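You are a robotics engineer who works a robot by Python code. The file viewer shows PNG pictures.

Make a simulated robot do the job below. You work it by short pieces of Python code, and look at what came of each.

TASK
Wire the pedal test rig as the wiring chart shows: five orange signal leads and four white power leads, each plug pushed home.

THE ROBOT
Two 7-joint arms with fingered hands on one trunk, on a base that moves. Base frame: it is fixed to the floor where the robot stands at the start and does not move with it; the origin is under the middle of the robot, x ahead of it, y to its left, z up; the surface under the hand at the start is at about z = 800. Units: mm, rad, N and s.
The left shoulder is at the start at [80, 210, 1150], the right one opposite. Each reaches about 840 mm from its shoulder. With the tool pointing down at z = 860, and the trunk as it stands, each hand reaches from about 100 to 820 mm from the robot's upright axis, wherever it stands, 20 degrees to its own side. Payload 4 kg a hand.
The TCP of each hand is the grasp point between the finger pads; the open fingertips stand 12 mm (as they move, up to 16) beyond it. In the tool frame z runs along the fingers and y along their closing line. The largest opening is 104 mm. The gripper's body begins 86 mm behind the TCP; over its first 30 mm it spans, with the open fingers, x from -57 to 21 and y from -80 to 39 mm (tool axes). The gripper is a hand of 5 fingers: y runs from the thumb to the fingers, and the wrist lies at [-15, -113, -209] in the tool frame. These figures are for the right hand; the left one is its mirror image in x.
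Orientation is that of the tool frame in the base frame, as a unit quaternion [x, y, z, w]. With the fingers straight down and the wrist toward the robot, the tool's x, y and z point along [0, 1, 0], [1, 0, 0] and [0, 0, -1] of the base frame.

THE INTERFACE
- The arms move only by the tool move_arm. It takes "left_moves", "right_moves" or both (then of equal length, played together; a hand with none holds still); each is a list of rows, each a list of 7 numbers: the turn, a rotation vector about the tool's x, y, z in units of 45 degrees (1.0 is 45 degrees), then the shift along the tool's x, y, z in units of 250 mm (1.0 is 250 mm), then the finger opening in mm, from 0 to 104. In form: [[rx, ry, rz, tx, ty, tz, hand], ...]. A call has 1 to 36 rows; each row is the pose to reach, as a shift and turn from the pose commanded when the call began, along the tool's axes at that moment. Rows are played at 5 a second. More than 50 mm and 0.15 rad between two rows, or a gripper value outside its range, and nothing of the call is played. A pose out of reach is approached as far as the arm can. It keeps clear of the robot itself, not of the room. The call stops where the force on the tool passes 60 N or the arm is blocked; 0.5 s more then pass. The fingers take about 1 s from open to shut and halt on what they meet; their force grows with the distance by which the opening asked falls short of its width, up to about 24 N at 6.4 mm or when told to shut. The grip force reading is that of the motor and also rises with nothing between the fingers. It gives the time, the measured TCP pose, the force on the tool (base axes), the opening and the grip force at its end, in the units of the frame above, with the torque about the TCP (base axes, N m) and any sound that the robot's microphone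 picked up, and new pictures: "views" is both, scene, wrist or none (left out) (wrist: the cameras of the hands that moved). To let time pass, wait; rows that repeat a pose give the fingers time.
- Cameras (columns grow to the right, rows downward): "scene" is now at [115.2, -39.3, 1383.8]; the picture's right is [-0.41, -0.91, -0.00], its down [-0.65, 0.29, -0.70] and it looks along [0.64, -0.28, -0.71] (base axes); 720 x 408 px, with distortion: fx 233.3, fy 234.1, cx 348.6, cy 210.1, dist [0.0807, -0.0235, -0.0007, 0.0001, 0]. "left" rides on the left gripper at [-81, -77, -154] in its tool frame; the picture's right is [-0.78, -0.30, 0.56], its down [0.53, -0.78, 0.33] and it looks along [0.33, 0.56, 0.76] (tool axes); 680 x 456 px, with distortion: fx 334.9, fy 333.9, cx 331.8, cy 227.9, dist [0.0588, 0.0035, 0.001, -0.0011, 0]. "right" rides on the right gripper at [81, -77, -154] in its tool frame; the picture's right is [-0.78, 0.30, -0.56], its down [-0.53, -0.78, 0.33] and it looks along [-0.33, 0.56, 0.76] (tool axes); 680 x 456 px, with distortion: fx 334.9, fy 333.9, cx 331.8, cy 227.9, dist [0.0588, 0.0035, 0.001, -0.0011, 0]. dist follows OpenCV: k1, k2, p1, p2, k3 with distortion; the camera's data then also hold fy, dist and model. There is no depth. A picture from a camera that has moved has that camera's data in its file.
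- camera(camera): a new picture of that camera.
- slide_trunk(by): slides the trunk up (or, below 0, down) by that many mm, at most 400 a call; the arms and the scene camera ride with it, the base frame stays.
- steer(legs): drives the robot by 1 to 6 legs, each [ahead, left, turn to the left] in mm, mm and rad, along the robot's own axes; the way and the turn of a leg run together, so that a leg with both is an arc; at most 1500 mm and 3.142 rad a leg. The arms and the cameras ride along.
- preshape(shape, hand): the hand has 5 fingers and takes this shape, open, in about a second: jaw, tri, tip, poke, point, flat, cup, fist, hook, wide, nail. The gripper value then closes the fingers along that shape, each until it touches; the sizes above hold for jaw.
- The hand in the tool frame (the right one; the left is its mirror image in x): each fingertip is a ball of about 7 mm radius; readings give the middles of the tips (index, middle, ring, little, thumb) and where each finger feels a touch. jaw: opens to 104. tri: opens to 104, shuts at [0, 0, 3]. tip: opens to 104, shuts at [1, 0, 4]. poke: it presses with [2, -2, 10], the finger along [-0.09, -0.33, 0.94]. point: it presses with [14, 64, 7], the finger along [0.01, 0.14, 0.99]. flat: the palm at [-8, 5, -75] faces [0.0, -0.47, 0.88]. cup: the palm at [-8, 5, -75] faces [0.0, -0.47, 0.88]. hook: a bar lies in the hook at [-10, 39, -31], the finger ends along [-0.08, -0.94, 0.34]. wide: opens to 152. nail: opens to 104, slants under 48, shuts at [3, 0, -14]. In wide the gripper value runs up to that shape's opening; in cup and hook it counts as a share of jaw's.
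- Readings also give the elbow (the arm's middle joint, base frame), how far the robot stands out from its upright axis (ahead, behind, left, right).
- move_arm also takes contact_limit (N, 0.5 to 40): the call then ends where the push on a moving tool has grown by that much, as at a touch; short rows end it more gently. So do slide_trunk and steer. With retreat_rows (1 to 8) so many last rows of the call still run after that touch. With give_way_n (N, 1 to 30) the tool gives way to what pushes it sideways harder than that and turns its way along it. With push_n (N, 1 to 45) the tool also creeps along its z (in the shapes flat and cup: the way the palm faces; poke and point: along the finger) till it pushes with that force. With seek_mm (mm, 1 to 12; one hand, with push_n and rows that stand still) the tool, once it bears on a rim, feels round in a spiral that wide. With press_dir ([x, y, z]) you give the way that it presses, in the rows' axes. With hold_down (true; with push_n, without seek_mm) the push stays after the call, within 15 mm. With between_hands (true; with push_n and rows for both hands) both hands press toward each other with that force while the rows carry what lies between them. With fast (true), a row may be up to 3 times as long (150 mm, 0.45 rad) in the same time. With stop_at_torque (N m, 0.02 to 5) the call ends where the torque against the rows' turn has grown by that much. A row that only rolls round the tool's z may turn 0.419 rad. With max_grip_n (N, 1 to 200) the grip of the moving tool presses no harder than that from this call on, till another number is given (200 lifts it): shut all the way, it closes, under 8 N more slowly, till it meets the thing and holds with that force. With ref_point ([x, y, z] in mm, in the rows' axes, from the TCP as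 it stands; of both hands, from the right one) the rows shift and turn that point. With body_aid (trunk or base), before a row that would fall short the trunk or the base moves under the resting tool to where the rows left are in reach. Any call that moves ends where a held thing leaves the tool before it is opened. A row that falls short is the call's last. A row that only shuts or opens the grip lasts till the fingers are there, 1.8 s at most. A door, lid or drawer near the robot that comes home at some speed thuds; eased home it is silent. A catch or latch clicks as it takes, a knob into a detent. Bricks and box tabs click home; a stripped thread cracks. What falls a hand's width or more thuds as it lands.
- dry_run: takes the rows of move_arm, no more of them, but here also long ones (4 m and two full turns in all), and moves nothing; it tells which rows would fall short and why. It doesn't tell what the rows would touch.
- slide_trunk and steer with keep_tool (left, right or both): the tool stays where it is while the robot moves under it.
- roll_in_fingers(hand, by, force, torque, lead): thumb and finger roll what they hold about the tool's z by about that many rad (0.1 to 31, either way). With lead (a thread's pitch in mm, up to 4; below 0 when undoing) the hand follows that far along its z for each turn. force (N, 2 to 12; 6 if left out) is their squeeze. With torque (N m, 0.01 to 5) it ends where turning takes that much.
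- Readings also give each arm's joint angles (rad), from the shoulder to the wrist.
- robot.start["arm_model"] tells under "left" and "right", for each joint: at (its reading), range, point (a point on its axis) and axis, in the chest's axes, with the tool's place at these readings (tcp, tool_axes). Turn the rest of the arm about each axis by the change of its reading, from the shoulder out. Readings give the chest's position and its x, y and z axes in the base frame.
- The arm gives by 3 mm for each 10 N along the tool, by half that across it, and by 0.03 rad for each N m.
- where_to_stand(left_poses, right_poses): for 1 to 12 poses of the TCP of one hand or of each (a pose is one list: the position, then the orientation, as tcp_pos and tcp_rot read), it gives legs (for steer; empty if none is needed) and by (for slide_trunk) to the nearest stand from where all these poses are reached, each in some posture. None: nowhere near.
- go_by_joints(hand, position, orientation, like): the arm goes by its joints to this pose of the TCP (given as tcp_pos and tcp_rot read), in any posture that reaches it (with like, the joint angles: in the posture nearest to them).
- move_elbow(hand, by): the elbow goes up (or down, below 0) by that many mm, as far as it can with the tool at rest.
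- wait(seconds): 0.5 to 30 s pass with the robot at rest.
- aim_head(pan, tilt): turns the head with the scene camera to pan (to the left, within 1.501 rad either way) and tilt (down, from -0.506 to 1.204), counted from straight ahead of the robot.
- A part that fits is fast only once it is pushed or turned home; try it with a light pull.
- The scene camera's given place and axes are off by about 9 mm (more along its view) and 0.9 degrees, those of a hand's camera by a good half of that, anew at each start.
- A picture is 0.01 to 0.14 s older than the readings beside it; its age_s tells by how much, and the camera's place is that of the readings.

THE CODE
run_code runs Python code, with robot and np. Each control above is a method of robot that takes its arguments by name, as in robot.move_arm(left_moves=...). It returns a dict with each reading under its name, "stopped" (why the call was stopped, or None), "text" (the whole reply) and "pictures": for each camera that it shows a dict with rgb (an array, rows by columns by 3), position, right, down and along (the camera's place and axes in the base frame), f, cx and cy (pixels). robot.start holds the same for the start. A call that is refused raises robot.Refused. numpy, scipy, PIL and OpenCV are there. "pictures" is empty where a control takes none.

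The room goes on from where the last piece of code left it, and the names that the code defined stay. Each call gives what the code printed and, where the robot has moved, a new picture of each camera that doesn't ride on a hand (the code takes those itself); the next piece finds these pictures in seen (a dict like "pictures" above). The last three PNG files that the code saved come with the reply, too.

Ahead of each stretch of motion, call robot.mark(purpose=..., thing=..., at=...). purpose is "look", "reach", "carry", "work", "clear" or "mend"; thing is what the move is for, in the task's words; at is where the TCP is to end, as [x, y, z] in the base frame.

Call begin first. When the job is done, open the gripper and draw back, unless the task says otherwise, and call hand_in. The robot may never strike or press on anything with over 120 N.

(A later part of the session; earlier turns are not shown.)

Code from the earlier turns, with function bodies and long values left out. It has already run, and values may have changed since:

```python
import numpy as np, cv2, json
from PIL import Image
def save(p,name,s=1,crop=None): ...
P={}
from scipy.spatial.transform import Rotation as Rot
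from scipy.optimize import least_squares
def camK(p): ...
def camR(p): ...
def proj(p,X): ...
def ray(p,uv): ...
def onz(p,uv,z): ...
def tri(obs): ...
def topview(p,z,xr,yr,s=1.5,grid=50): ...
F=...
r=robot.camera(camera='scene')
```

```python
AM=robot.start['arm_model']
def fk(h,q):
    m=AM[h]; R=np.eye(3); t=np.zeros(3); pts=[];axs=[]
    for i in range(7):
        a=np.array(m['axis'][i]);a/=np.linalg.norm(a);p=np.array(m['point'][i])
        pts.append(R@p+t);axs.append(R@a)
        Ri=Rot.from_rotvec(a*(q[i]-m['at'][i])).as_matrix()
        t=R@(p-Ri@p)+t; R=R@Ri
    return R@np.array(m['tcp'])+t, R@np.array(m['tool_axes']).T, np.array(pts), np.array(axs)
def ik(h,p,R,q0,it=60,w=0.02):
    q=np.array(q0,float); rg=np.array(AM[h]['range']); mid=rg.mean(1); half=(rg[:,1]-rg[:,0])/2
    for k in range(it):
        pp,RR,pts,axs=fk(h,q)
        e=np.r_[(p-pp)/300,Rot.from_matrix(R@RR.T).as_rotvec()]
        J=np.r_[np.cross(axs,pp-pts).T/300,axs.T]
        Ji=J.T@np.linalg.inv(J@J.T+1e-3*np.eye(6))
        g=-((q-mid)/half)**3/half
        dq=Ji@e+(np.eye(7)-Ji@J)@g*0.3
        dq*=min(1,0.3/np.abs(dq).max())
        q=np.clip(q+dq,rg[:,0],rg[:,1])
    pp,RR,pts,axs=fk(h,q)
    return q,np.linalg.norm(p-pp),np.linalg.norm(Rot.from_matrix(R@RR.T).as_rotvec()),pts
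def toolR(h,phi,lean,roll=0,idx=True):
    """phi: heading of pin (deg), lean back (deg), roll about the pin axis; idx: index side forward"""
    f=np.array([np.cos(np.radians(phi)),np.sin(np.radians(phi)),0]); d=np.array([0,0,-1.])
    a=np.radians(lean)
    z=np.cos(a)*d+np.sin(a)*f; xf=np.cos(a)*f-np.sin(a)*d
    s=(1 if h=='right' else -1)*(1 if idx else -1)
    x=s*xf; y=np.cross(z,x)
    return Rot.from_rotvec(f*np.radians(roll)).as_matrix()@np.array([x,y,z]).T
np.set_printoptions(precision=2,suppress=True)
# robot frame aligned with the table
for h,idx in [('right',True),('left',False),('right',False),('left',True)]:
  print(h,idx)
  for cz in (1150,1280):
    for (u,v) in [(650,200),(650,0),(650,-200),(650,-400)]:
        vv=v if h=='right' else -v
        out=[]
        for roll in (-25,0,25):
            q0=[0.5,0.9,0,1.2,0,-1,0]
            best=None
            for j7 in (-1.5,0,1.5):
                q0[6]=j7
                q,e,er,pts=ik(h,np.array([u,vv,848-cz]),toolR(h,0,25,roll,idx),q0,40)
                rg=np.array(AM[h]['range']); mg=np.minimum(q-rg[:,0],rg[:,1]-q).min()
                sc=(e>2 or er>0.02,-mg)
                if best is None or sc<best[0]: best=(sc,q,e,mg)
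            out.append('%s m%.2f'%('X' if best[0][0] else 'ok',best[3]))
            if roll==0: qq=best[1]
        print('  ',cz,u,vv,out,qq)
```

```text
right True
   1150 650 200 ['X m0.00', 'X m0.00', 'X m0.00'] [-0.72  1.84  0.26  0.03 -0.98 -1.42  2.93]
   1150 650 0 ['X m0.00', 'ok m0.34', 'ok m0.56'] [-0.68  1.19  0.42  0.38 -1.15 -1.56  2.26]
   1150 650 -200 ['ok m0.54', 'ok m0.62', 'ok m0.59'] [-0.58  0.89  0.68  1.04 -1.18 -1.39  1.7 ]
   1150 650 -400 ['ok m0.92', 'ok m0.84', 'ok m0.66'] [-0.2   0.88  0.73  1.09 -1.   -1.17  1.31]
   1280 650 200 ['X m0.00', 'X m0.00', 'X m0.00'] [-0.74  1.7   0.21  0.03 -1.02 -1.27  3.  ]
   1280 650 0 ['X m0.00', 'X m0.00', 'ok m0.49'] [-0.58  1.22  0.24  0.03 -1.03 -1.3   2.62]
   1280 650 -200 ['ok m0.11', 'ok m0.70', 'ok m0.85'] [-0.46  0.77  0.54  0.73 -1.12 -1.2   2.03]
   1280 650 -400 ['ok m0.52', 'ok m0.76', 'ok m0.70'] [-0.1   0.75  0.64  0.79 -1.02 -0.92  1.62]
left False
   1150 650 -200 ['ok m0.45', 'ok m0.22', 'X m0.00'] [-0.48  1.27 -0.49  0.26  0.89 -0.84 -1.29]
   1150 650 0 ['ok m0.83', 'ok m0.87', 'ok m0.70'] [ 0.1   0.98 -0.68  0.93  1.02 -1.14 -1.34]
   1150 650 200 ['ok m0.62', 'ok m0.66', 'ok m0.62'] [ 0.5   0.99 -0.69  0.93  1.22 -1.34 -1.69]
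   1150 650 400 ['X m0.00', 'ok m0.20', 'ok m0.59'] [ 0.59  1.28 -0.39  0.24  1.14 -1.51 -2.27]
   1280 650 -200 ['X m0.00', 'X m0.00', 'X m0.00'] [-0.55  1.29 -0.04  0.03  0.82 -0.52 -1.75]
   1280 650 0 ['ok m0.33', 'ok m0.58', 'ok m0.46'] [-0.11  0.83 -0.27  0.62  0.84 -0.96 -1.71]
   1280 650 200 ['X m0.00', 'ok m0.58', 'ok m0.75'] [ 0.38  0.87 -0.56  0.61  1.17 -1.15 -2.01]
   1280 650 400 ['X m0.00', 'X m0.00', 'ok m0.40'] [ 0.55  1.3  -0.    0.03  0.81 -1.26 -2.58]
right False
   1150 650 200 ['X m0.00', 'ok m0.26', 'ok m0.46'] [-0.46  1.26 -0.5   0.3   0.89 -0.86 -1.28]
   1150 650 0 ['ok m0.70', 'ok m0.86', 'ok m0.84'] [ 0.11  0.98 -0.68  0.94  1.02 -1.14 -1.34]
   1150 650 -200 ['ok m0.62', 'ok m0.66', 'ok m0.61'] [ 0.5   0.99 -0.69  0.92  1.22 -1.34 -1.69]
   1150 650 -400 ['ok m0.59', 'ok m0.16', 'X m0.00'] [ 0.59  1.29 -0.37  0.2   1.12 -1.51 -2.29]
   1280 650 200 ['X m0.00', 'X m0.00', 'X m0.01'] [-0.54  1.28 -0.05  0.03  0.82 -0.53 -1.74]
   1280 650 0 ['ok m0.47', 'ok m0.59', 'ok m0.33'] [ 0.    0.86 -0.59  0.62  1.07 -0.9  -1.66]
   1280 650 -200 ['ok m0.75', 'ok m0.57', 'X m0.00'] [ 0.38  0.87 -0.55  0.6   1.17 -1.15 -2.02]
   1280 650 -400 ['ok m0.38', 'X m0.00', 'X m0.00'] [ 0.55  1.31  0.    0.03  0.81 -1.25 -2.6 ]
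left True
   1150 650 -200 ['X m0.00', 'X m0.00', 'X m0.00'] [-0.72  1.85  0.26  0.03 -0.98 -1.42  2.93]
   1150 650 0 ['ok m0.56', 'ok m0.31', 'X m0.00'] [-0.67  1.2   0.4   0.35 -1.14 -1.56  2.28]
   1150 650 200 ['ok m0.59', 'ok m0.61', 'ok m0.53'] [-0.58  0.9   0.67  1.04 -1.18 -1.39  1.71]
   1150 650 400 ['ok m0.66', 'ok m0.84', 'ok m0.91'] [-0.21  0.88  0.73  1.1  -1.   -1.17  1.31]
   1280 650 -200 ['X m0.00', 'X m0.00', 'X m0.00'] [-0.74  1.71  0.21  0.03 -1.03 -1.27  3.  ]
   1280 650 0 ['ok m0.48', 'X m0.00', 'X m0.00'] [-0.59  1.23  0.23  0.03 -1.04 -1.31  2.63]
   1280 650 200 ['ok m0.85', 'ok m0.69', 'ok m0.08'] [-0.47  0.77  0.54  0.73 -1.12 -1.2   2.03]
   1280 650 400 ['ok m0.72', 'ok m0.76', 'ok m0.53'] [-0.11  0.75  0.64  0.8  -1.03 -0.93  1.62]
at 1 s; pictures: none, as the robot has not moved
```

```python
def bestik(h,p,R):
    best=None
    for j7 in (-1.5,0,1.5):
        q0=[0.5,0.9,0,1.2,0,-1,j7]
        q,e,er,pts=ik(h,np.array(p,float),R,q0,35)
        rg=np.array(AM[h]['range']); mg=np.minimum(q-rg[:,0],rg[:,1]-q).min()
        sc=(e>2 or er>0.02,-mg)
        if best is None or sc<best[0]: best=(sc,q,e,mg)
    return (-1 if best[0][0] else best[3]),best[1]
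pl={'O1a':(742,199,92),'O1b':(694,214,85),'W1a':(507,-30,-148),'W1b':(479,5,-148),'O2a':(646,-57,95),'O2b':(602,-56,92),'W2a':(767,-241,-41),'W2b':(732,-272,-45),
'O3a':(563,-257,98),'O3b':(519,-263,97),'O4b':(743,-394,92),'W3b':(648,-389,102),'W4a':(500,-333,95),'W4b':(457,-335,93),'O5b':(478,-459,90)}
ur,vr=150,-170
for k,(u,v,ph) in pl.items():
    s=k
    for h,idx in [('right',True),('left',False),('left',True),('right',False)]:
        s+=' | %s%s'%(h[0],'i' if idx else 'l')
        for cz in (1150,1250,1350):
            m,q=bestik(h,[u-ur,v-vr,811-cz],toolR(h,ph,25,0,idx)); s+=' %5.2f'%m
    print(s)
for v in (215,118,54,-77,-156,-276,-417,-544,-650):
    s=str(v)
    for h,idx in [('right',True),('left',False),('left',True),('right',False)]:
        s+=' | %s%s'%(h[0],'i' if idx else 'l')
        for cz in (1150,1250,1350):
            m,q=bestik(h,[783-ur,v-vr,850-cz],toolR(h,0,25,0,idx)); s+=' %5.2f'%m
    print(s)
print(onz(P['scene'],(217,375),0),onz(P['scene'],(278,373),0),onz(P['scene'],(482,322),0))
```

```text
O1a | ri -1.00 -1.00 -1.00 | ll  0.82  1.11  0.78 | li -1.00 -1.00 -1.00 | rl -1.00 -1.00 -1.00
O1b | ri -1.00 -1.00 -1.00 | ll  0.78  1.09  1.01 | li  0.01 -1.00 -1.00 | rl -1.00 -1.00 -1.00
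W1a | ri  0.31  0.32 -1.00 | ll  0.12  0.09  0.13 | li  0.15  0.29  0.53 | rl -1.00 -1.00 -1.00
W1b | ri  0.36  0.33 -1.00 | ll  0.18  0.13  0.09 | li  0.00  0.16  0.41 | rl -1.00 -1.00 -1.00
O2a | ri  0.85  1.16  0.89 | ll  0.42  0.65  0.89 | li -1.00 -1.00 -1.00 | rl -1.00 -1.00 -1.00
O2b | ri  0.79  1.12  1.05 | ll  0.36  0.62  0.87 | li -1.00  0.02 -1.00 | rl  0.19 -1.00 -1.00
W2a | ri -1.00 -1.00 -1.00 | ll  0.15 -1.00 -1.00 | li  0.75  0.63 -1.00 | rl  0.93  1.09  0.72
W2b | ri  0.11 -1.00 -1.00 | ll  0.37 -1.00 -1.00 | li  0.70  0.73  0.13 | rl  0.85  1.14  0.94
O3a | ri  0.54  0.80  1.02 | ll  0.16  0.33  0.49 | li -1.00 -1.00 -1.00 | rl  0.14  0.11  0.20
O3b | ri  0.40  0.68  0.88 | ll  0.07  0.24  0.50 | li -1.00 -1.00 -1.00 | rl  0.20  0.23  0.12
O4b | ri  0.78  1.01  0.63 | ll -1.00 -1.00 -1.00 | li -1.00 -1.00 -1.00 | rl -1.00 -1.00 -1.00
W3b | ri  0.55  0.76  0.98 | ll -1.00 -1.00 -1.00 | li -1.00 -1.00 -1.00 | rl -1.00 -1.00 -1.00
W4a | ri  0.38  0.66  0.84 | ll  0.09  0.28  0.09 | li -1.00 -1.00 -1.00 | rl  0.19  0.16  0.07
W4b | ri  0.27  0.57  0.70 | ll  0.01  0.20  0.31 | li -1.00 -1.00 -1.00 | rl  0.26  0.24  0.00
O5b | ri  0.25  0.59  0.80 | ll -1.00 -1.00 -1.00 | li -1.00 -1.00 -1.00 | rl  0.13  0.15  0.08
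215 | ri -1.00 -1.00 -1.00 | ll  0.47  0.12 -1.00 | li  0.79  0.97  0.61 | rl -1.00 -1.00 -1.00
118 | ri -1.00 -1.00 -1.00 | ll  0.55  0.62  0.03 | li  0.67  0.83  0.63 | rl -1.00 -1.00 -1.00
54 | ri -1.00 -1.00 -1.00 | ll  0.62  0.76  0.34 | li  0.60  0.75  0.56 | rl  0.29 -1.00 -1.00
-77 | ri -1.00 -1.00 -1.00 | ll  0.75  0.87  0.49 | li  0.47  0.62  0.01 | rl  0.84  0.62  0.04
-156 | ri  0.41 -1.00 -1.00 | ll  0.83  0.82  0.43 | li  0.42  0.20 -1.00 | rl  0.85  0.79  0.38
-276 | ri  0.49  0.63  0.16 | ll  0.80  0.57 -1.00 | li -1.00 -1.00 -1.00 | rl  0.73  0.87  0.49
-417 | ri  0.63  0.78  0.59 | ll -1.00 -1.00 -1.00 | li -1.00 -1.00 -1.00 | rl  0.59  0.71  0.24
-544 | ri  0.78  0.96  0.61 | ll -1.00 -1.00 -1.00 | li -1.00 -1.00 -1.00 | rl  0.47  0.18 -1.00
-650 | ri  0.91  0.83  0.42 | ll -1.00 -1.00 -1.00 | li -1.00 -1.00 -1.00 | rl -1.00 -1.00 -1.00
[603.92 432.92   0.  ] [487.79 169.29   0.  ] [ 263.79 -910.68   -0.  ]
at 1 s; pictures: none, as the robot has not moved
```

```python
robot.mark(purpose="reach",thing="the pedal test rig (working stand at the table)",at=[350,-670,1137])
r=robot.slide_trunk(by=90)
r=robot.steer(legs=[[131,-188,-0.213]])
print(r['text'])
P1={}
for c in ['scene','left','right']:
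    P1[c]=robot.camera(camera=c)['pictures'][c]
save(P1['scene'],'s.png',2.5);save(P1['left'],'l.png',2);save(P1['right'],'r.png',2)
```

```text
t: 4.9
left_tcp_pos: [615.1, -404.6, 1226.2]
left_tcp_rot: [0.778, 0.629, 0.0, -0.002]
left_ft_force: [-0.4, 0.1, -0.2]
left_moment: [-0.01, -0.01, 0.03]
left_gripper_width: 103.7
left_finger_force: 0.1
left_shape: jaw
left_fingertips: [[-5.6, 58.2, 3.0], [11.0, 59.5, 4.1], [27.2, 60.2, 0.3], [43.1, 57.3, -19.5], [-0.3, -59.1, 1.5]]
left_joint angles: [-0.604, 1.436, -0.164, 1.115, -0.246, -2.016, 0.503]
left_elbow: [435.3, -224.1, 1182.4]
right_tcp_pos: [353.4, -670.7, 1136.4]
right_tcp_rot: [0.778, 0.629, 0.0, -0.001]
right_ft_force: [-0.5, 0.0, -0.9]
right_moment: [-0.06, 0.01, 0.0]
right_gripper_width: 104.2
right_finger_force: 0.0
right_shape: tip
right_fingertips: [[0.8, 58.5, 2.8], [-8.9, -2.6, -47.5], [-24.7, -6.6, -56.0], [-36.0, -9.0, -62.6], [0.8, -59.2, 1.6]]
right_joint angles: [1.496, 1.065, -0.553, 2.056, 1.283, -2.014, 0.087]
right_elbow: [98.7, -670.0, 1077.8]
trunk travel left (down, up): [-615.0, 225.0]
robot x, y, heading: [113.1, -196.2, -0.213]
stands out: [614.0, 270.0, 297.0, 535.0]
chest position: [112.0, -202.6, 1239.8]
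chest axes: [[0.9779, -0.2091, -0.0023], [0.2091, 0.9779, 0.0022], [0.0018, -0.0027, 1.0]]
head pan, tilt: [-0.421, 0.794]
at 5 s; pictures: scene, s.png, l.png, r.png
```

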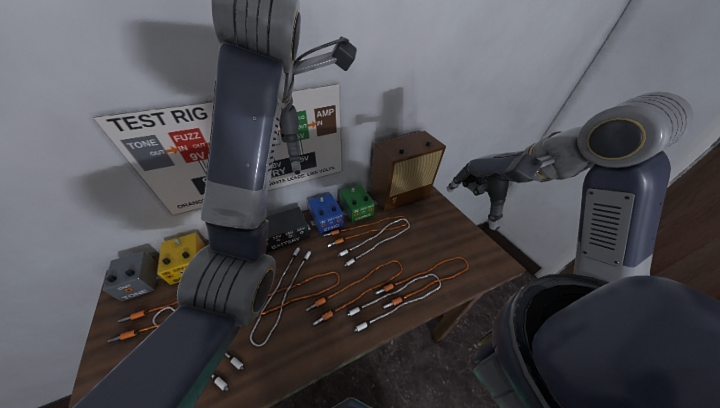

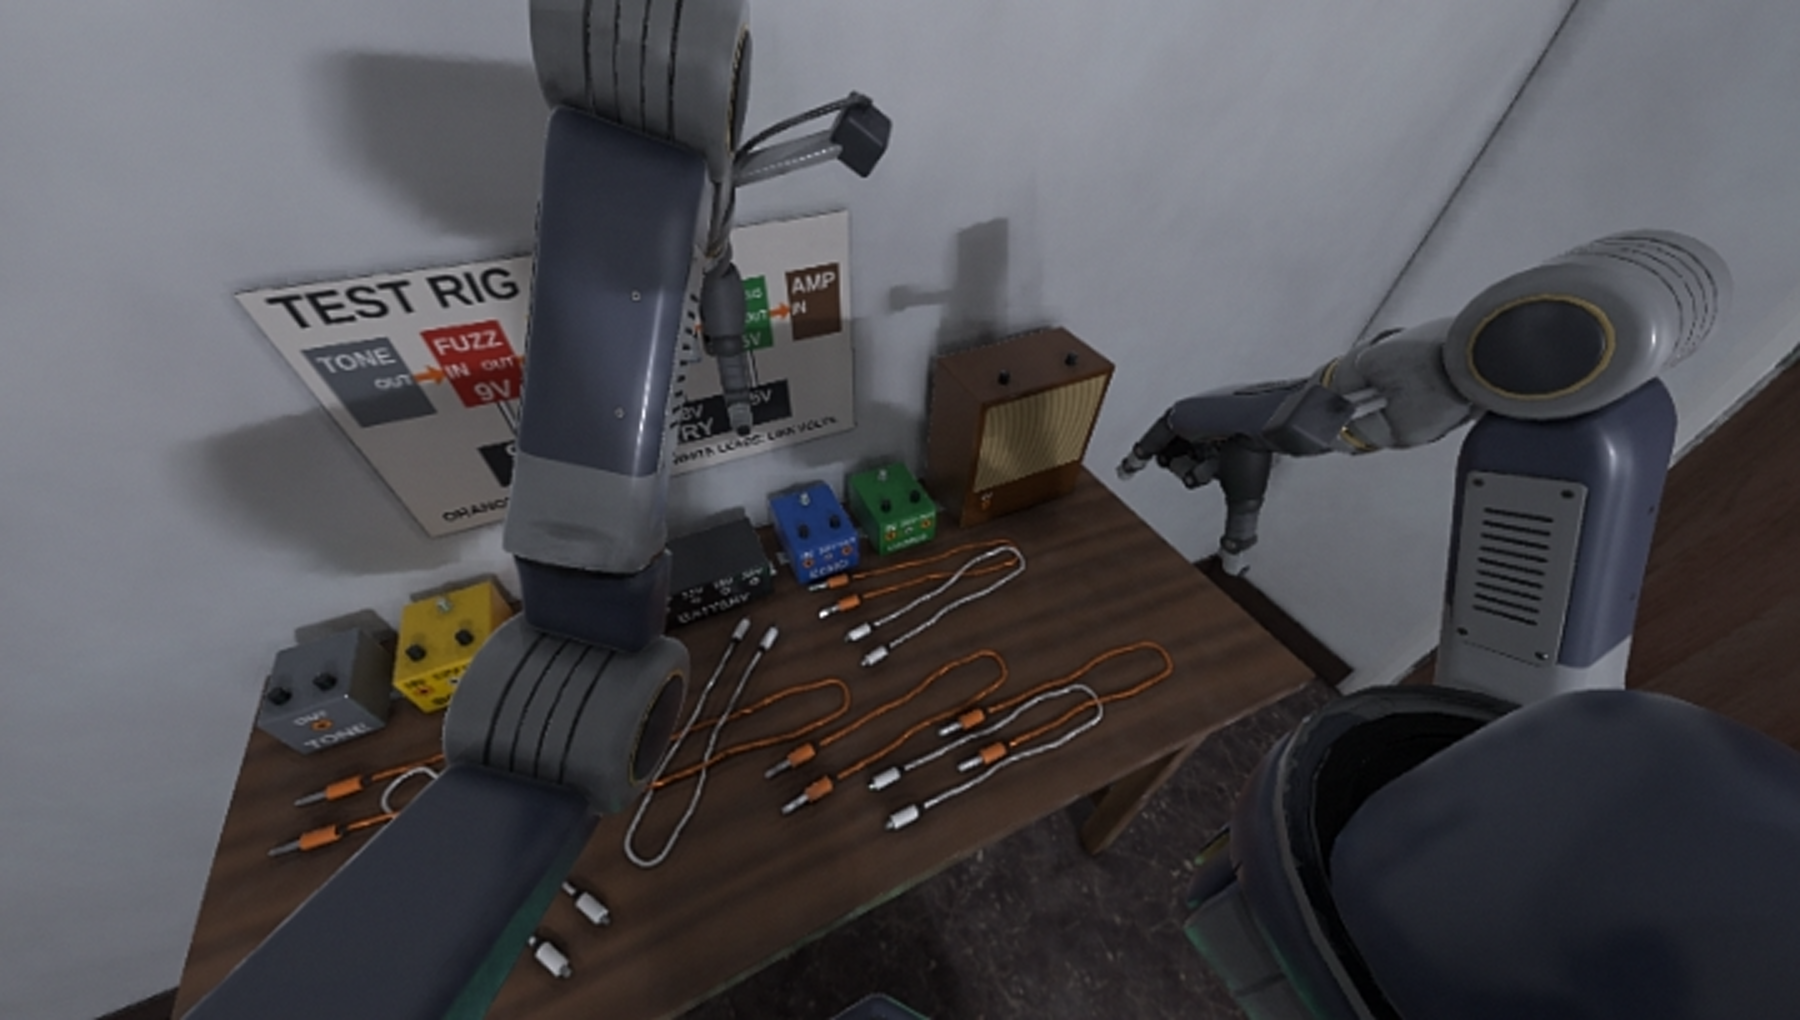

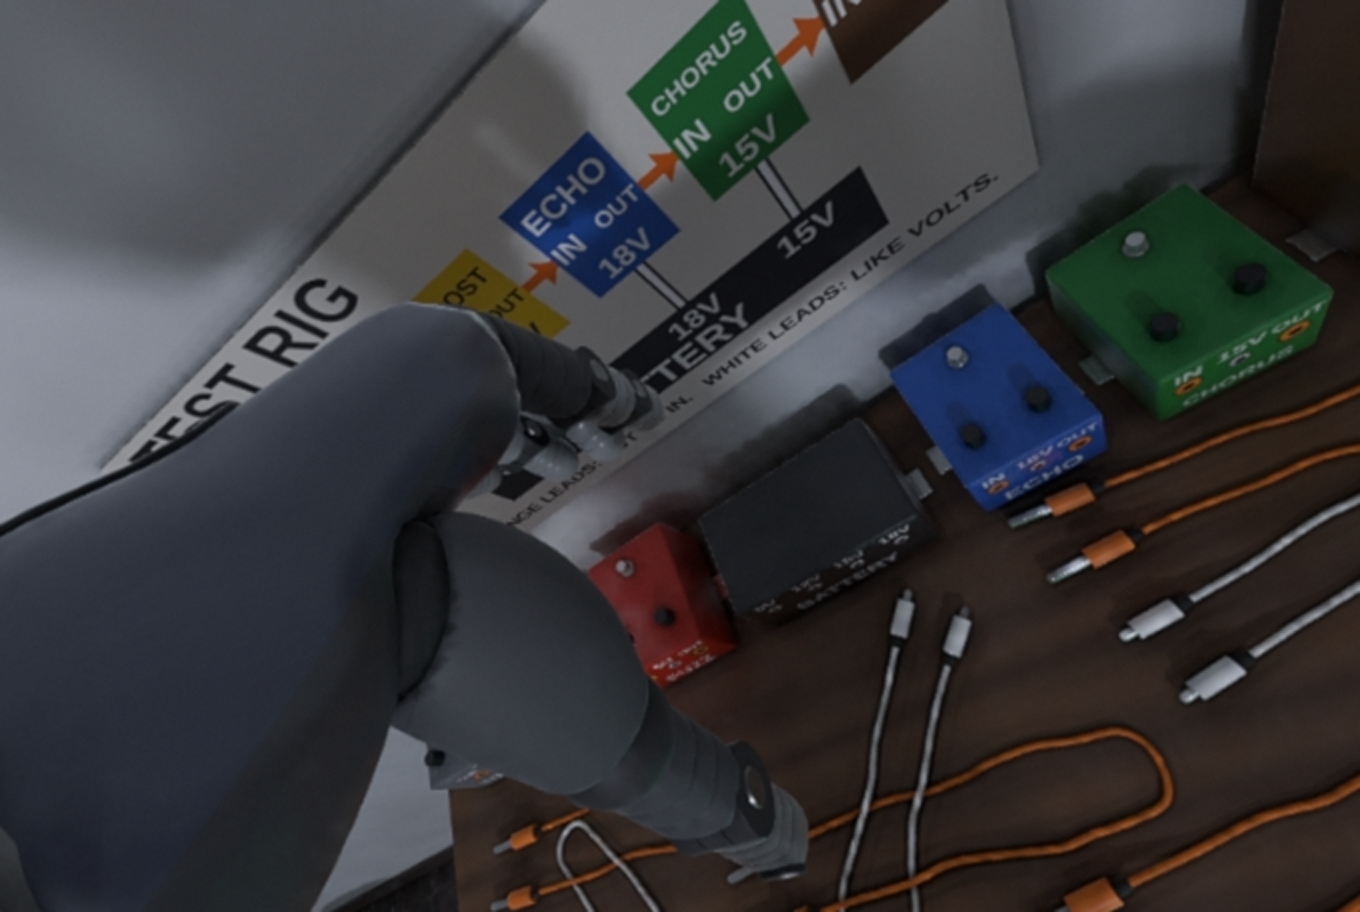

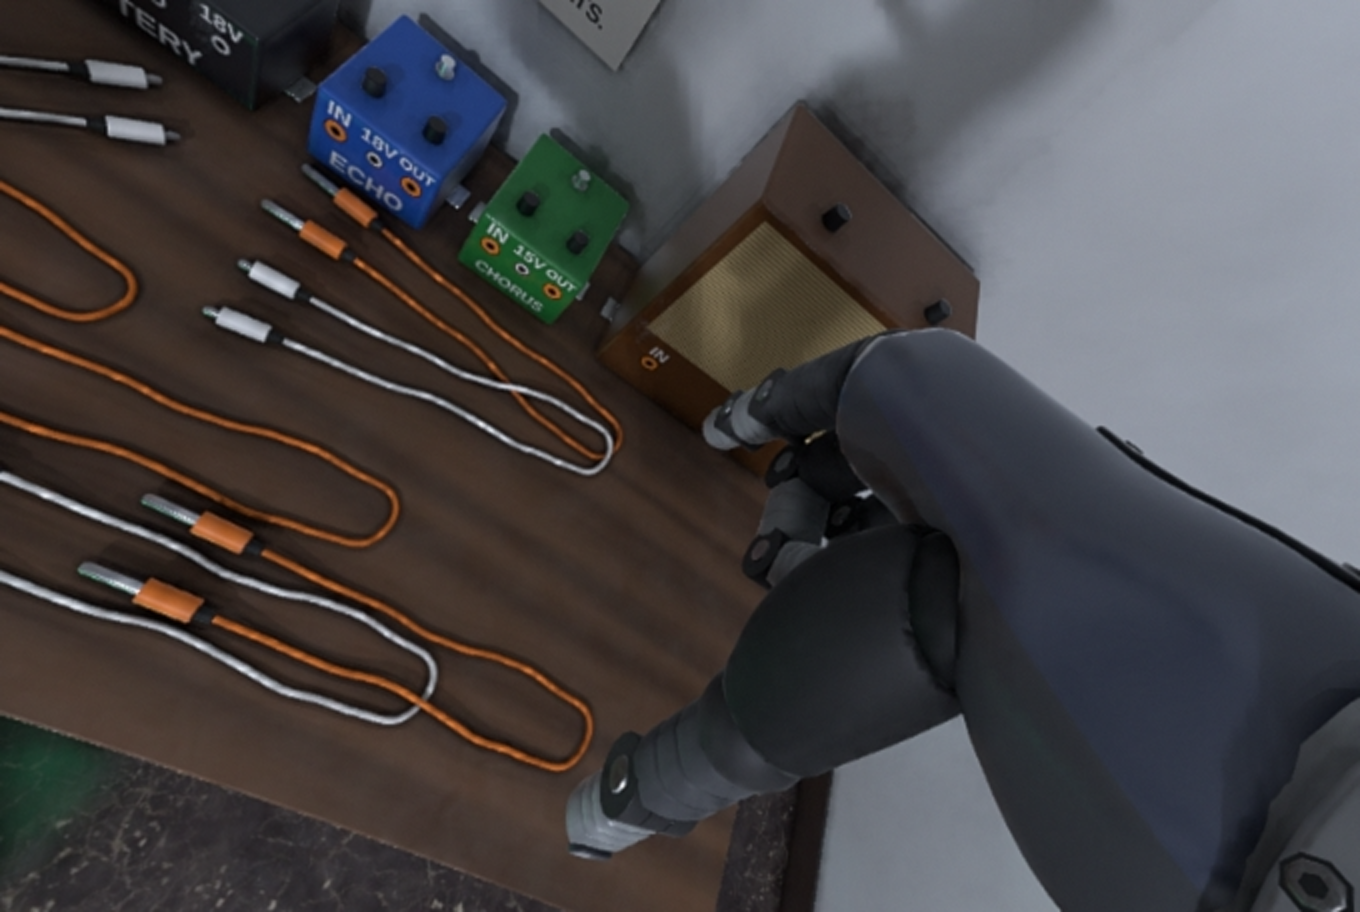

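```python
TH=np.radians(-12.2)
RT=np.array([[np.cos(TH),-np.sin(TH),0],[np.sin(TH),np.cos(TH),0],[0,0,1]])  # table -> base
def T2B(p): return np.asarray(p,float)@RT.T
def B2T(p): return np.asarray(p,float)@RT
PIC={}
for c in P: PIC[c+'0']=dict(P[c],cam=c,stand=0)
for c in P1: PIC[c+'1']=dict(P1[c],cam=c,stand=1)
OBS={}
def add(pic,s,**kw):
    for k,uv in kw.items(): OBS[(pic,k)]=(np.array(uv,float)+0.5)/s-0.5
add('left0',2,boost_in=(729,385),boost_v=(760,370),boost_out=(793,355),fuzz_in=(877,314),fuzz_v=(918,295),fuzz_out=(961,274),bat9=(1089,213),bat12=(1165,177),bat15=(1252,135),bat18=(1346,92),
    chartBL=(685,160),battl=(990,112),fuzztr=(924,128))
add('right0',2,fuzz_out=(517,26),bat9=(593,113),bat12=(629,153),bat15=(663,190),bat18=(697,228),echo_in=(759,298),echo_v=(782,323),echo_out=(805,347),chartBR=(988,267),battl=(648,27),battr=(777,181),echotl=(812,206),amptl=(1183,326),ampfl=(1192,392))
add('left1',2,fuzz_out=(702,650),bat9=(768,608),bat12=(812,586),bat15=(856,564),bat18=(901,541),echo_in=(998,488),echo_v=(1038,465),echo_out=(1080,443),cho_in=(1188,386),cho_v=(1241,359),cho_out=(1296,331),tone_out=(483,776),
    chartBR=(1040,169),battl=(699,518),battr=(861,419),echotl=(891,368),chartTL=(103,468),fuzztr=(664,523))
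add('right1',2,bat18=(221,45),echo_in=(335,130),echo_v=(375,159),echo_out=(411,186),cho_in=(490,246),cho_v=(522,269),cho_out=(553,291),amp_in=(649,363),chartBR=(616,68),echotl=(405,15),amptl=(802,103),ampfl=(762,202))
add('scene0',2.5,boost_in=(683,472),boost_out=(727,467),fuzz_in=(774,461),fuzz_out=(816,456),bat9=(868,447),echo_in=(995,431),echo_out=(1034,427),cho_in=(1075,420),cho_out=(1112,415),chartTR=(1112,72),chartBR=(1054,315),amptl=(1157,247),ampfl=(1198,279))
add('scene1',2.5,tone_out=(321,725),boost_in=(422,690),echo_in=(810,564),echo_out=(847,551),cho_in=(891,536),cho_out=(927,523),amp_in=(985,507),chartTL=(236,293),chartTR=(848,210),chartBR=(855,427),chartBL=(432,537),amptl=(932,357),ampfl=(981,403))
CAL={c:np.zeros(6) for c in ('scene','left','right')}
DR={0:np.zeros(3)}
def corr(p,cal=None,dr=None):
    cal=CAL[p['cam']] if cal is None else cal
    R=camR(p); R2=Rot.from_rotvec(cal[:3]).as_matrix()@R
    pos=p['position']+R.T@cal[3:]
    d=(DR if dr is None else dr).get(p.get('stand',1))
    if d is not None:
        Z=Rot.from_rotvec([0,0,d[2]]).as_matrix(); pos=Z@pos+np.array([d[0],d[1],0]); R2=R2@Z.T
    return dict(p,position=pos,right=R2[0],down=R2[1],along=R2[2])
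PT={}
def ba(verbose=True):
    names=sorted({k for _,k in OBS if sum(1 for a,b in OBS if b==k)>=2})
    pics=sorted({a for a,b in OBS})
    for k in names:
        if k not in PT: PT[k]=tri([(corr(PIC[a]),uv) for (a,b),uv in OBS.items() if b==k])[0]
    cams=['scene','left','right']
    x0=np.r_[np.concatenate([CAL[c] for c in cams]),DR[0],np.concatenate([PT[k] for k in names])]
    idx={a:[(names.index(b),uv) for (aa,b),uv in OBS.items() if aa==a and b in names] for a in pics}
    def f(x):
        X=x[21:].reshape(-1,3); out=[]
        for a in pics:
            if not idx[a]: continue
            c=cams.index(PIC[a]['cam']); p=corr(PIC[a],x[6*c:6*c+6],{0:x[18:21]})
            out.append(((proj(p,X[[i for i,_ in idx[a]]])-np.array([u for _,u in idx[a]]))/0.5).ravel())
        for c in range(3):
            s=1 if c==0 else 0.55
            out.append(x[6*c:6*c+3]/(0.009*s)); out.append(x[6*c+3:6*c+6]/(5.5*s))
        out.append(x[18:21]/np.array([3,3,0.004]))
        return np.concatenate(out)
    s=least_squares(f,x0,loss='soft_l1',f_scale=2,x_scale='jac')
    x=s.x
    for i,c in enumerate(cams): CAL[c]=x[6*i:6*i+6]
    DR[0]=x[18:21]
    for i,k in enumerate(names): PT[k]=x[21+3*i:24+3*i]
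    if verbose:
        for c in cams: print(c,np.degrees(CAL[c][:3]),CAL[c][3:])
        print('drift',DR[0][:2],np.degrees(DR[0][2]))
        for k in names:
            es=[np.linalg.norm(proj(corr(PIC[a]),PT[k])-uv) for (a,b),uv in OBS.items() if b==k]
            print(k,B2T(PT[k]),np.array(es))
ba()
```

```text
scene [-0.47  0.09  0.03] [ 4.55 -3.13  0.14]
left [0.06 0.15 0.02] [ 0.1  -1.62  2.83]
right [ 0.17 -0.45  0.12] [-1.59  0.81 -2.99]
drift [-0.75  0.61] -0.11536789093945238
amp_in [ 809.51 -650.42  843.41] [0.24 0.59]
ampfl [ 800.5  -603.6  1051.25] [9.47 5.88 1.64 0.84]
amptl [ 932.14 -611.55 1044.28] [1.18 0.66 1.91 1.57]
bat12 [ 802.78 -195.74  849.03] [0.25 0.47 1.15]
bat15 [ 801.2  -235.67  851.27] [0.16 0.27 0.26]
bat18 [ 802.47 -275.28  848.51] [0.5  0.94 0.61 0.59]
bat9 [ 802.81 -155.64  849.25] [0.27 0.85 2.97 0.74]
battl [ 900.82 -132.29  873.9 ] [0.58 0.79 0.38]
battr [ 897.07 -299.25  878.06] [0.65 0.59]
boost_in [798.84 110.42 853.13] [0.11 0.14 0.18]
boost_out [797.7   51.39 854.01] [0.14 0.31]
chartBL [954.05  70.29 942.56] [0.28 0.58]
chartBR [ 945.08 -487.2   952.54] [0.27 0.12 0.49 0.2  0.24]
chartTL [ 946.13   68.73 1243.51] [0.02 0.03]
chartTR [ 942.56 -485.83 1248.55] [0.14 0.13]
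cho_in [ 803.31 -484.42  849.94] [0.28 0.4  0.11 0.1 ]
cho_out [ 802.4  -544.02  852.24] [0.05 0.03 0.31 0.39]
cho_v [ 802.42 -514.42  851.73] [0.28 0.39]
echo_in [ 801.99 -354.81  850.26] [0.19 0.16 0.14 0.37 0.48]
echo_out [ 802.47 -414.66  851.01] [0.23 0.25 0.22 0.65 0.44]
echo_v [ 803.21 -385.14  849.9 ] [0.19 0.08 0.16]
echotl [ 923.29 -339.12  874.6 ] [0.38 1.48 0.75]
fuzz_in [801.86 -16.4  849.9 ] [0.07 0.17]
fuzz_out [801.37 -77.22 849.62] [0.44 0.1  0.57 0.06]
fuzztr [920.29 -93.13 871.92] [0.74 1.19]
tone_out [797.57 202.98 850.15] [0.41 0.49]
at 5 s; pictures: none, as the robot has not moved
```

```python
del OBS[('right0','ampfl')]; ba(False)
def planeview(p,o,ex,ey,w,h,s,gam=0.7):
    """o: table-frame point at image centre; ex, ey: table-frame directions of image right, down"""
    a=(np.arange(int(w*s))-(int(w*s)-1)/2)/s; b=(np.arange(int(h*s))-(int(h*s)-1)/2)/s
    A,B=np.meshgrid(a,b)
    X=np.array(o,float)+A[...,None]*np.array(ex,float)+B[...,None]*np.array(ey,float)
    uv=proj(corr(p),T2B(X)).astype(np.float32)
    im=cv2.remap(p['rgb'],uv[...,0],uv[...,1],cv2.INTER_CUBIC)
    return (255*(im/255.)**gam).astype(np.uint8)
def top(p,ur,vr,s=2,grid=50,z=807.5):
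    im=planeview(p,[np.mean(ur),np.mean(vr),z],[0,-1,0],[-1,0,0],vr[1]-vr[0],ur[1]-ur[0],s)
    for u in range(int(np.ceil(ur[0]/grid))*grid,int(ur[1]),grid):
        r=int(round((ur[1]-u)*s-.5)); cv2.putText(im,str(u),(0,r+4),0,0.4,(255,255,0),1)
        for v in range(int(np.ceil(vr[0]/grid))*grid,int(vr[1]),grid):
            c=int(round((vr[1]-v)*s-.5)); cv2.drawMarker(im,(c,r),(0,255,255),0,5,1)
    for v in range(int(np.ceil(vr[0]/grid))*grid,int(vr[1]),grid):
        c=int((vr[1]-v)*s); cv2.putText(im,str(v),(c-15,10),0,0.4,(255,255,0),1)
    return im
def sv(im,n): Image.fromarray(im).save(n)
sv(np.hstack([top(PIC[k],(620,830),(-460,-320),5,20) for k in ('right1','left1')]),'a.png')
sv(np.hstack([top(PIC['right0'],(430,590),(-400,-200),5,20),top(PIC['right1'],(430,590),(-520,-400),5,20)]),'b.png')
```

```text
at 5 s; pictures: a.png, b.png
```

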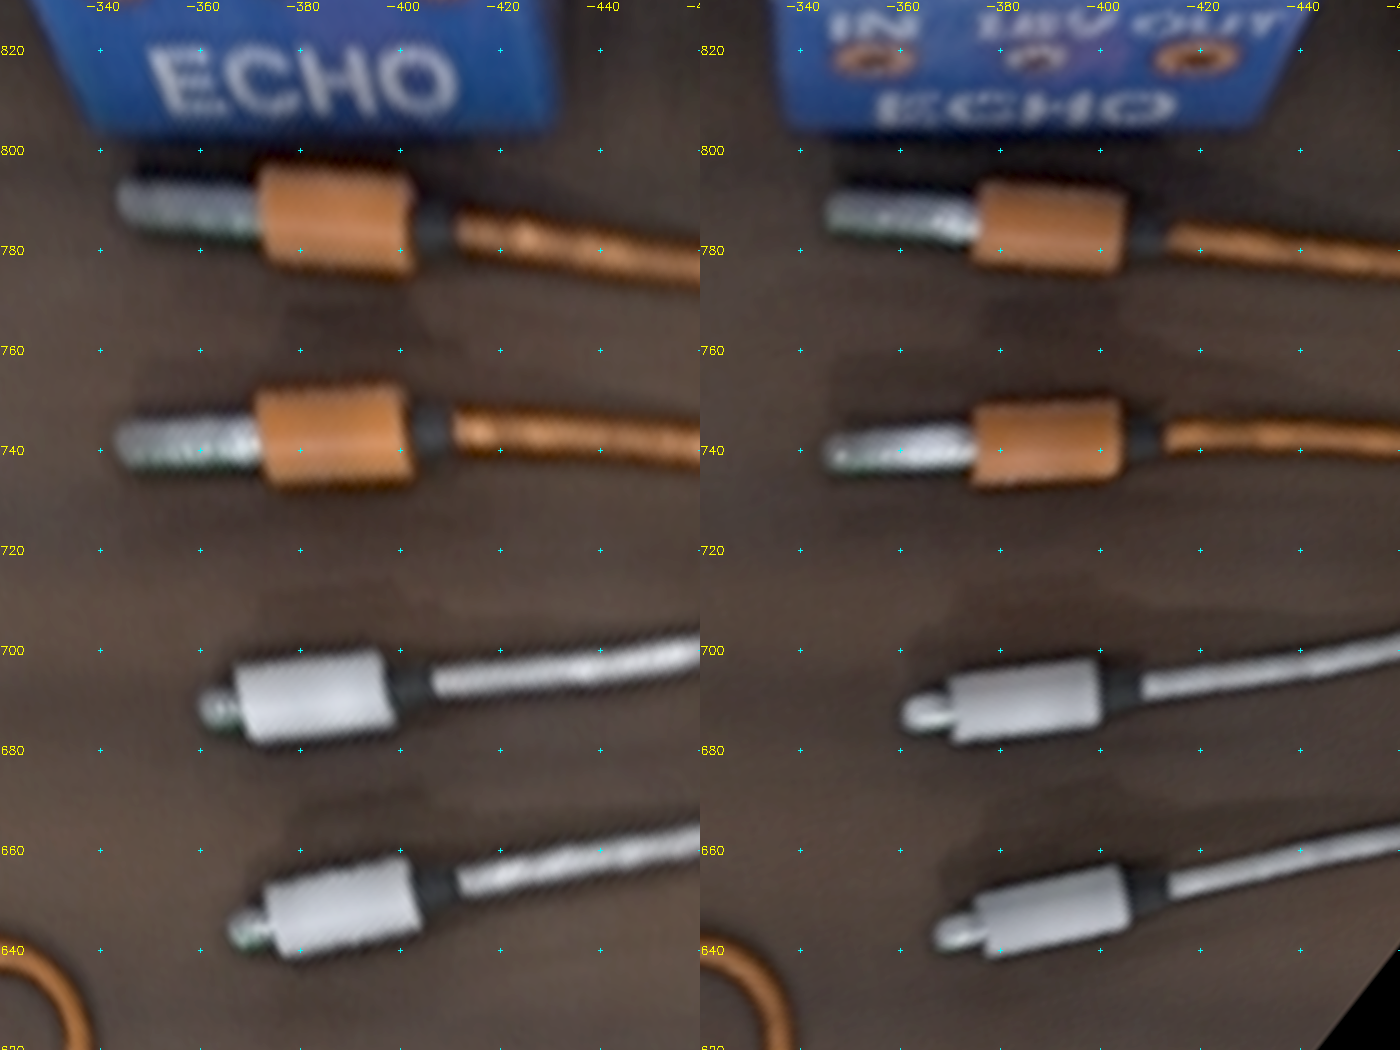

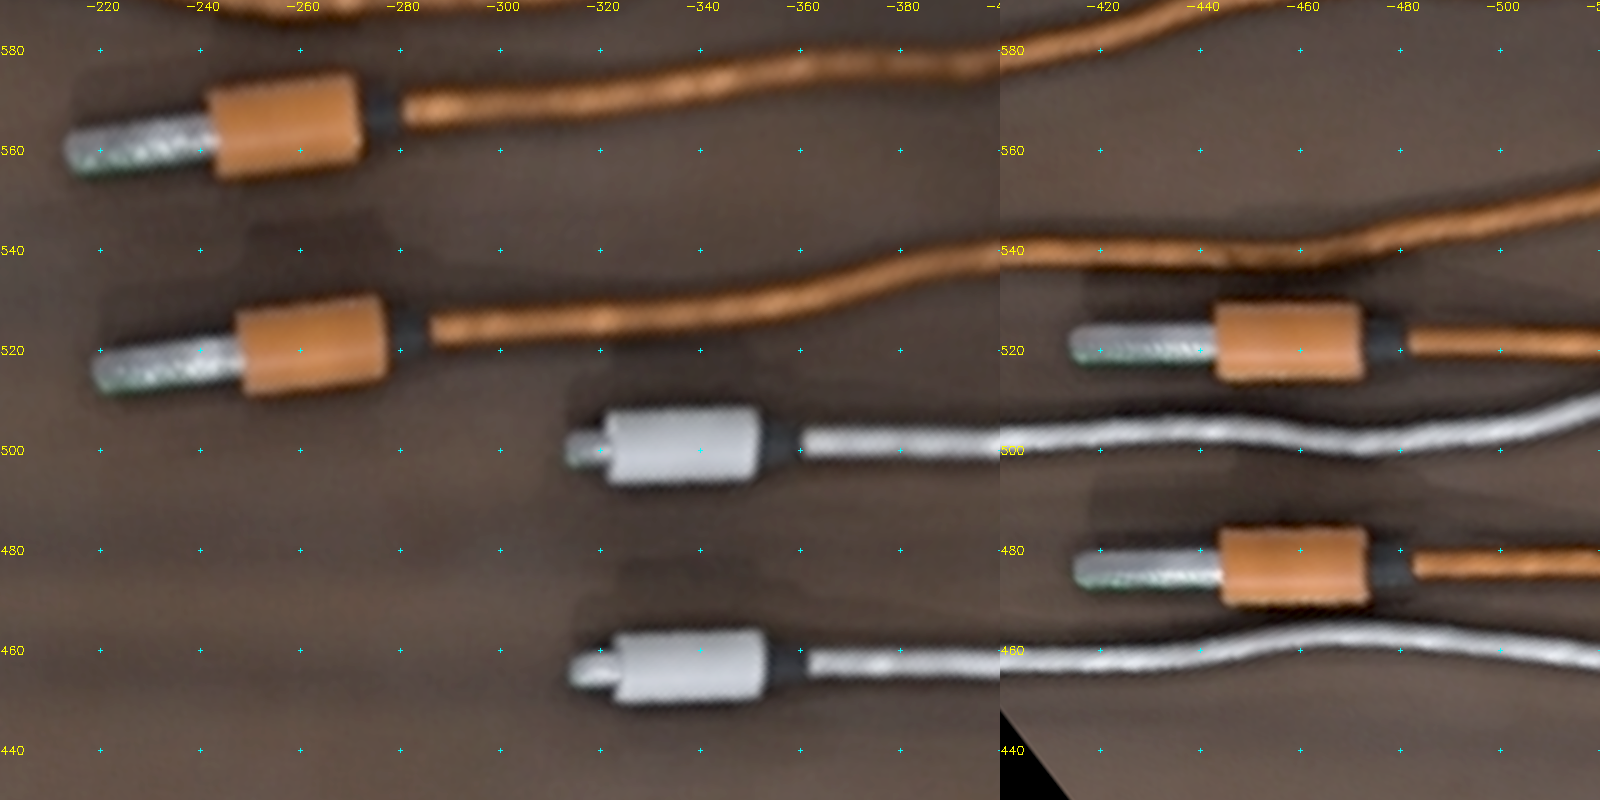

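```python
from scipy.spatial.transform import Slerp
from scipy.interpolate import CubicSpline, PchipInterpolator
ST=dict(r)
def upd(r):
    for k,v in r.items():
        if k not in('pictures',): ST[k]=v
    return r
def pose(h):
    return B2T(ST[h+'_tcp_pos']), RT.T@Rot.from_quat(ST[h+'_tcp_rot']).as_matrix()
G={'right':np.array([0.7,0,3.5]),'left':np.array([-0.7,0,3.5])}
def tcp_for(h,g,R): return np.array(g,float)-R@G[h]
def path(h,wps,grip=None,vmax=42,wmax=0.135,n=None,ease=True):
    """wps: [(pos,R[,grip])] in the table frame -> list of (pos,R,grip), a smooth path"""
    p0,R0=pose(h); g0=GR[h]
    Ps=[p0]+[np.array(w[0],float) for w in wps]; Rs=[R0]+[w[1] for w in wps]
    gs=[g0]
    for w in wps: gs.append(w[2] if len(w)>2 else gs[-1])
    d=[max(np.linalg.norm(Ps[i+1]-Ps[i])/vmax,np.linalg.norm(Rot.from_matrix(Rs[i].T@Rs[i+1]).as_rotvec())/wmax,0.3) for i in range(len(wps))]
    s=np.r_[0,np.cumsum(d)]
    pp=PchipInterpolator(s,np.array(Ps)); sl=Slerp(s,Rot.from_matrix(np.array(Rs)))
    N=n or max(2,int(np.ceil(s[-1]*1.0))+2)
    while True:
        t=np.arange(1,N+1)/N
        if ease:
            a=min(0.5,1.8/N); vv=1/(1-a)
            t=np.where(t<a,vv*t*t/(2*a),np.where(t>1-a,1-vv*(1-t)**2/(2*a),vv*(t-a/2)))
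        ss=np.clip(t*s[-1],0,s[-1]); X=pp(ss); RR=sl(ss).as_matrix(); gg=np.interp(ss,s,gs)
        Xa=np.vstack([p0,X]); Ra=Rot.from_matrix(np.concatenate([R0[None],RR]))
        if np.linalg.norm(np.diff(Xa,axis=0),axis=1).max()<min(48,vmax*1.15) and (Ra[:-1].inv()*Ra[1:]).magnitude().max()<0.146: break
        N+=1
    return list(zip(X,RR,gg))
def rows(h,pth):
    p0,R0=pose(h)
    return [list(map(float,np.r_[Rot.from_matrix(R0.T@R).as_rotvec()/(np.pi/4),R0.T@(p-p0)/250,np.clip(g,0,104)])) for p,R,g in pth]
GR={'left':104,'right':104}
def brief(h):
    p,R=pose(h)
    print(h,'t',ST['t'],'G',p+R@G[h],'F',B2T(ST[h+'_ft_force']),'M',B2T(ST[h+'_moment']),'w',ST[h+'_gripper_width'],'gf',ST[h+'_finger_force'],'q',ST[h+'_joint angles'],'stop',ST.get('stopped'))
STD=('t','stopped','text','pictures','trunk travel left (down, up)','robot x, y, heading','stands out','chest position','chest axes','head pan, tilt')
def extras(r):
    out=[]
    for l in r['text'].split('\n'):
        k=l.split(':')[0]
        if k in STD or any(k==h+'_'+x for h in('left','right') for x in('tcp_pos','tcp_rot','ft_force','moment','gripper_width','finger_force','shape','fingertips','joint angles','elbow')): continue
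        out.append(l)
    if out: print('   >>',' | '.join(out))
def go(dry=False,pk={},**kw):
    W={h:kw.pop(h) for h in('left','right') if h in kw}
    pt={h:path(h,w,**pk) for h,w in W.items()}
    N=max(len(p) for p in pt.values())
    pt={h:(p if len(p)==N else path(h,W[h],**dict(pk,n=N))) for h,p in pt.items()}
    a={h+'_moves':rows(h,p) for h,p in pt.items()}
    if dry:
        r=robot.dry_run(**a); print(N,'rows;',r['text']); return r
    r=upd(robot.move_arm(**a,**kw))
    for h,p in pt.items(): GR[h]=float(p[-1][2]); brief(h)
    extras(r)
    return r
NP=[2]
def shot(c,name=None):
    r=robot.camera(camera=c); p=r['pictures'][c]
    name=name or c+str(NP[0]); NP[0]+=1
    PIC[name]=dict(p,cam=c,stand=1,st={k:v for k,v in ST.items() if k!='text'})
    return name
def mark(purpose,thing,at): robot.mark(purpose=purpose,thing=thing,at=[round(float(x),1) for x in T2B(at)])
print(pose('right'),pose('left'))
Rg=toolR('right',95,25); Rl=toolR('left',90,25,0,False)
WR=[(tcp_for('right',[715,-395,900],Rg),Rg,28)]
WL=[(np.array([620,180,1030.]),Rl,28)]
go(dry=True,right=WR,left=WL)
```

```text
(array([ 487.15, -580.87, 1136.4 ]), array([[-0.,  1., -0.],
       [ 1.,  0.,  0.],
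       [ 0., -0., -1.]])) (array([ 686.71, -265.48, 1226.2 ]), array([[-0.,  1., -0.],
       [ 1.,  0.,  0.],
       [ 0., -0., -1.]]))
14 rows; every row is in reach
left fingertips at the last pose, as now bent (base frame): [[700.0, 30.0, 1025.0], [704.0, 45.0, 1031.0], [708.0, 58.0, 1042.0], [706.0, 64.0, 1066.0], [587.0, 59.0, 1028.0]]
right fingertips at the last pose, as now bent (base frame): [[672.0, -543.0, 901.0], [607.0, -565.0, 942.0], [601.0, -582.0, 942.0], [598.0, -595.0, 944.0], [555.0, -529.0, 901.0]]
at 5 s; pictures: scene
```

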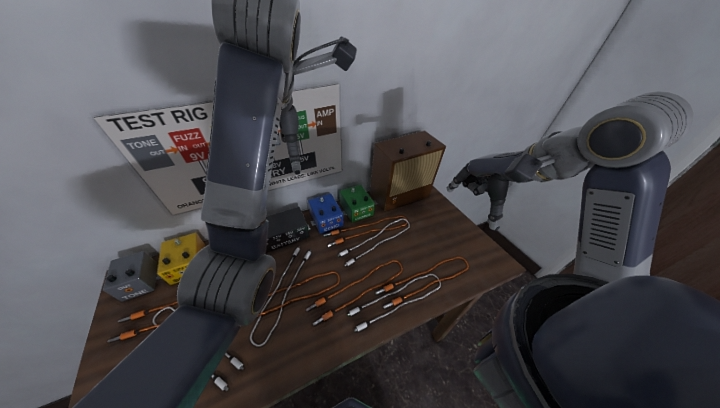

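```python
mark("reach","orange signal lead, first plug (for Chorus OUT)",WR[-1][0])
upd(robot.preshape(shape='tip',hand='left'))
r=go(right=WR,left=WL)
print(ST['right_fingertips'],ST['left_fingertips'])
a=shot('right');b=shot('left');c=shot('scene');print(a,b,c)
save(PIC[a],'r.png',2);save(PIC[b],'l.png',2);save(PIC[c],'s.png',2.5)
```

```text
left t 9.7 G [ 618.14  180.82 1027.13] F [-0.73  0.05 -0.5 ] M [-0.01 -0.   -0.02] w 26.8 gf 0.1 q [-0.557, 0.791, 1.005, 2.035, -0.585, -1.583, -1.018] stop None
right t 9.7 G [ 713.27 -395.19  900.12] F [-0.3  -0.99  0.6 ] M [-0.03 -0.04 -0.04] w 27.4 gf 0.1 q [0.963, 0.702, -1.021, 1.431, 0.983, -1.14, 0.105] stop None
   >> left joints allow a turn about the tool's z of: [2.094, -3.665] | right joints allow a turn about the tool's z of: [2.618, -1.745]
[[-0.5, 20.6, 4.0], [-9.4, -3.8, -47.7], [-24.7, -6.6, -56.0], [-37.0, -7.8, -61.8], [0.7, -21.5, 3.0]] [[0.1, 20.7, 3.8], [9.3, -4.0, -47.0], [24.5, -7.0, -55.1], [37.2, -8.1, -62.1], [0.2, -22.7, 3.7]]
right2 left3 scene4
at 10 s; pictures: scene, r.png, l.png, s.png
```

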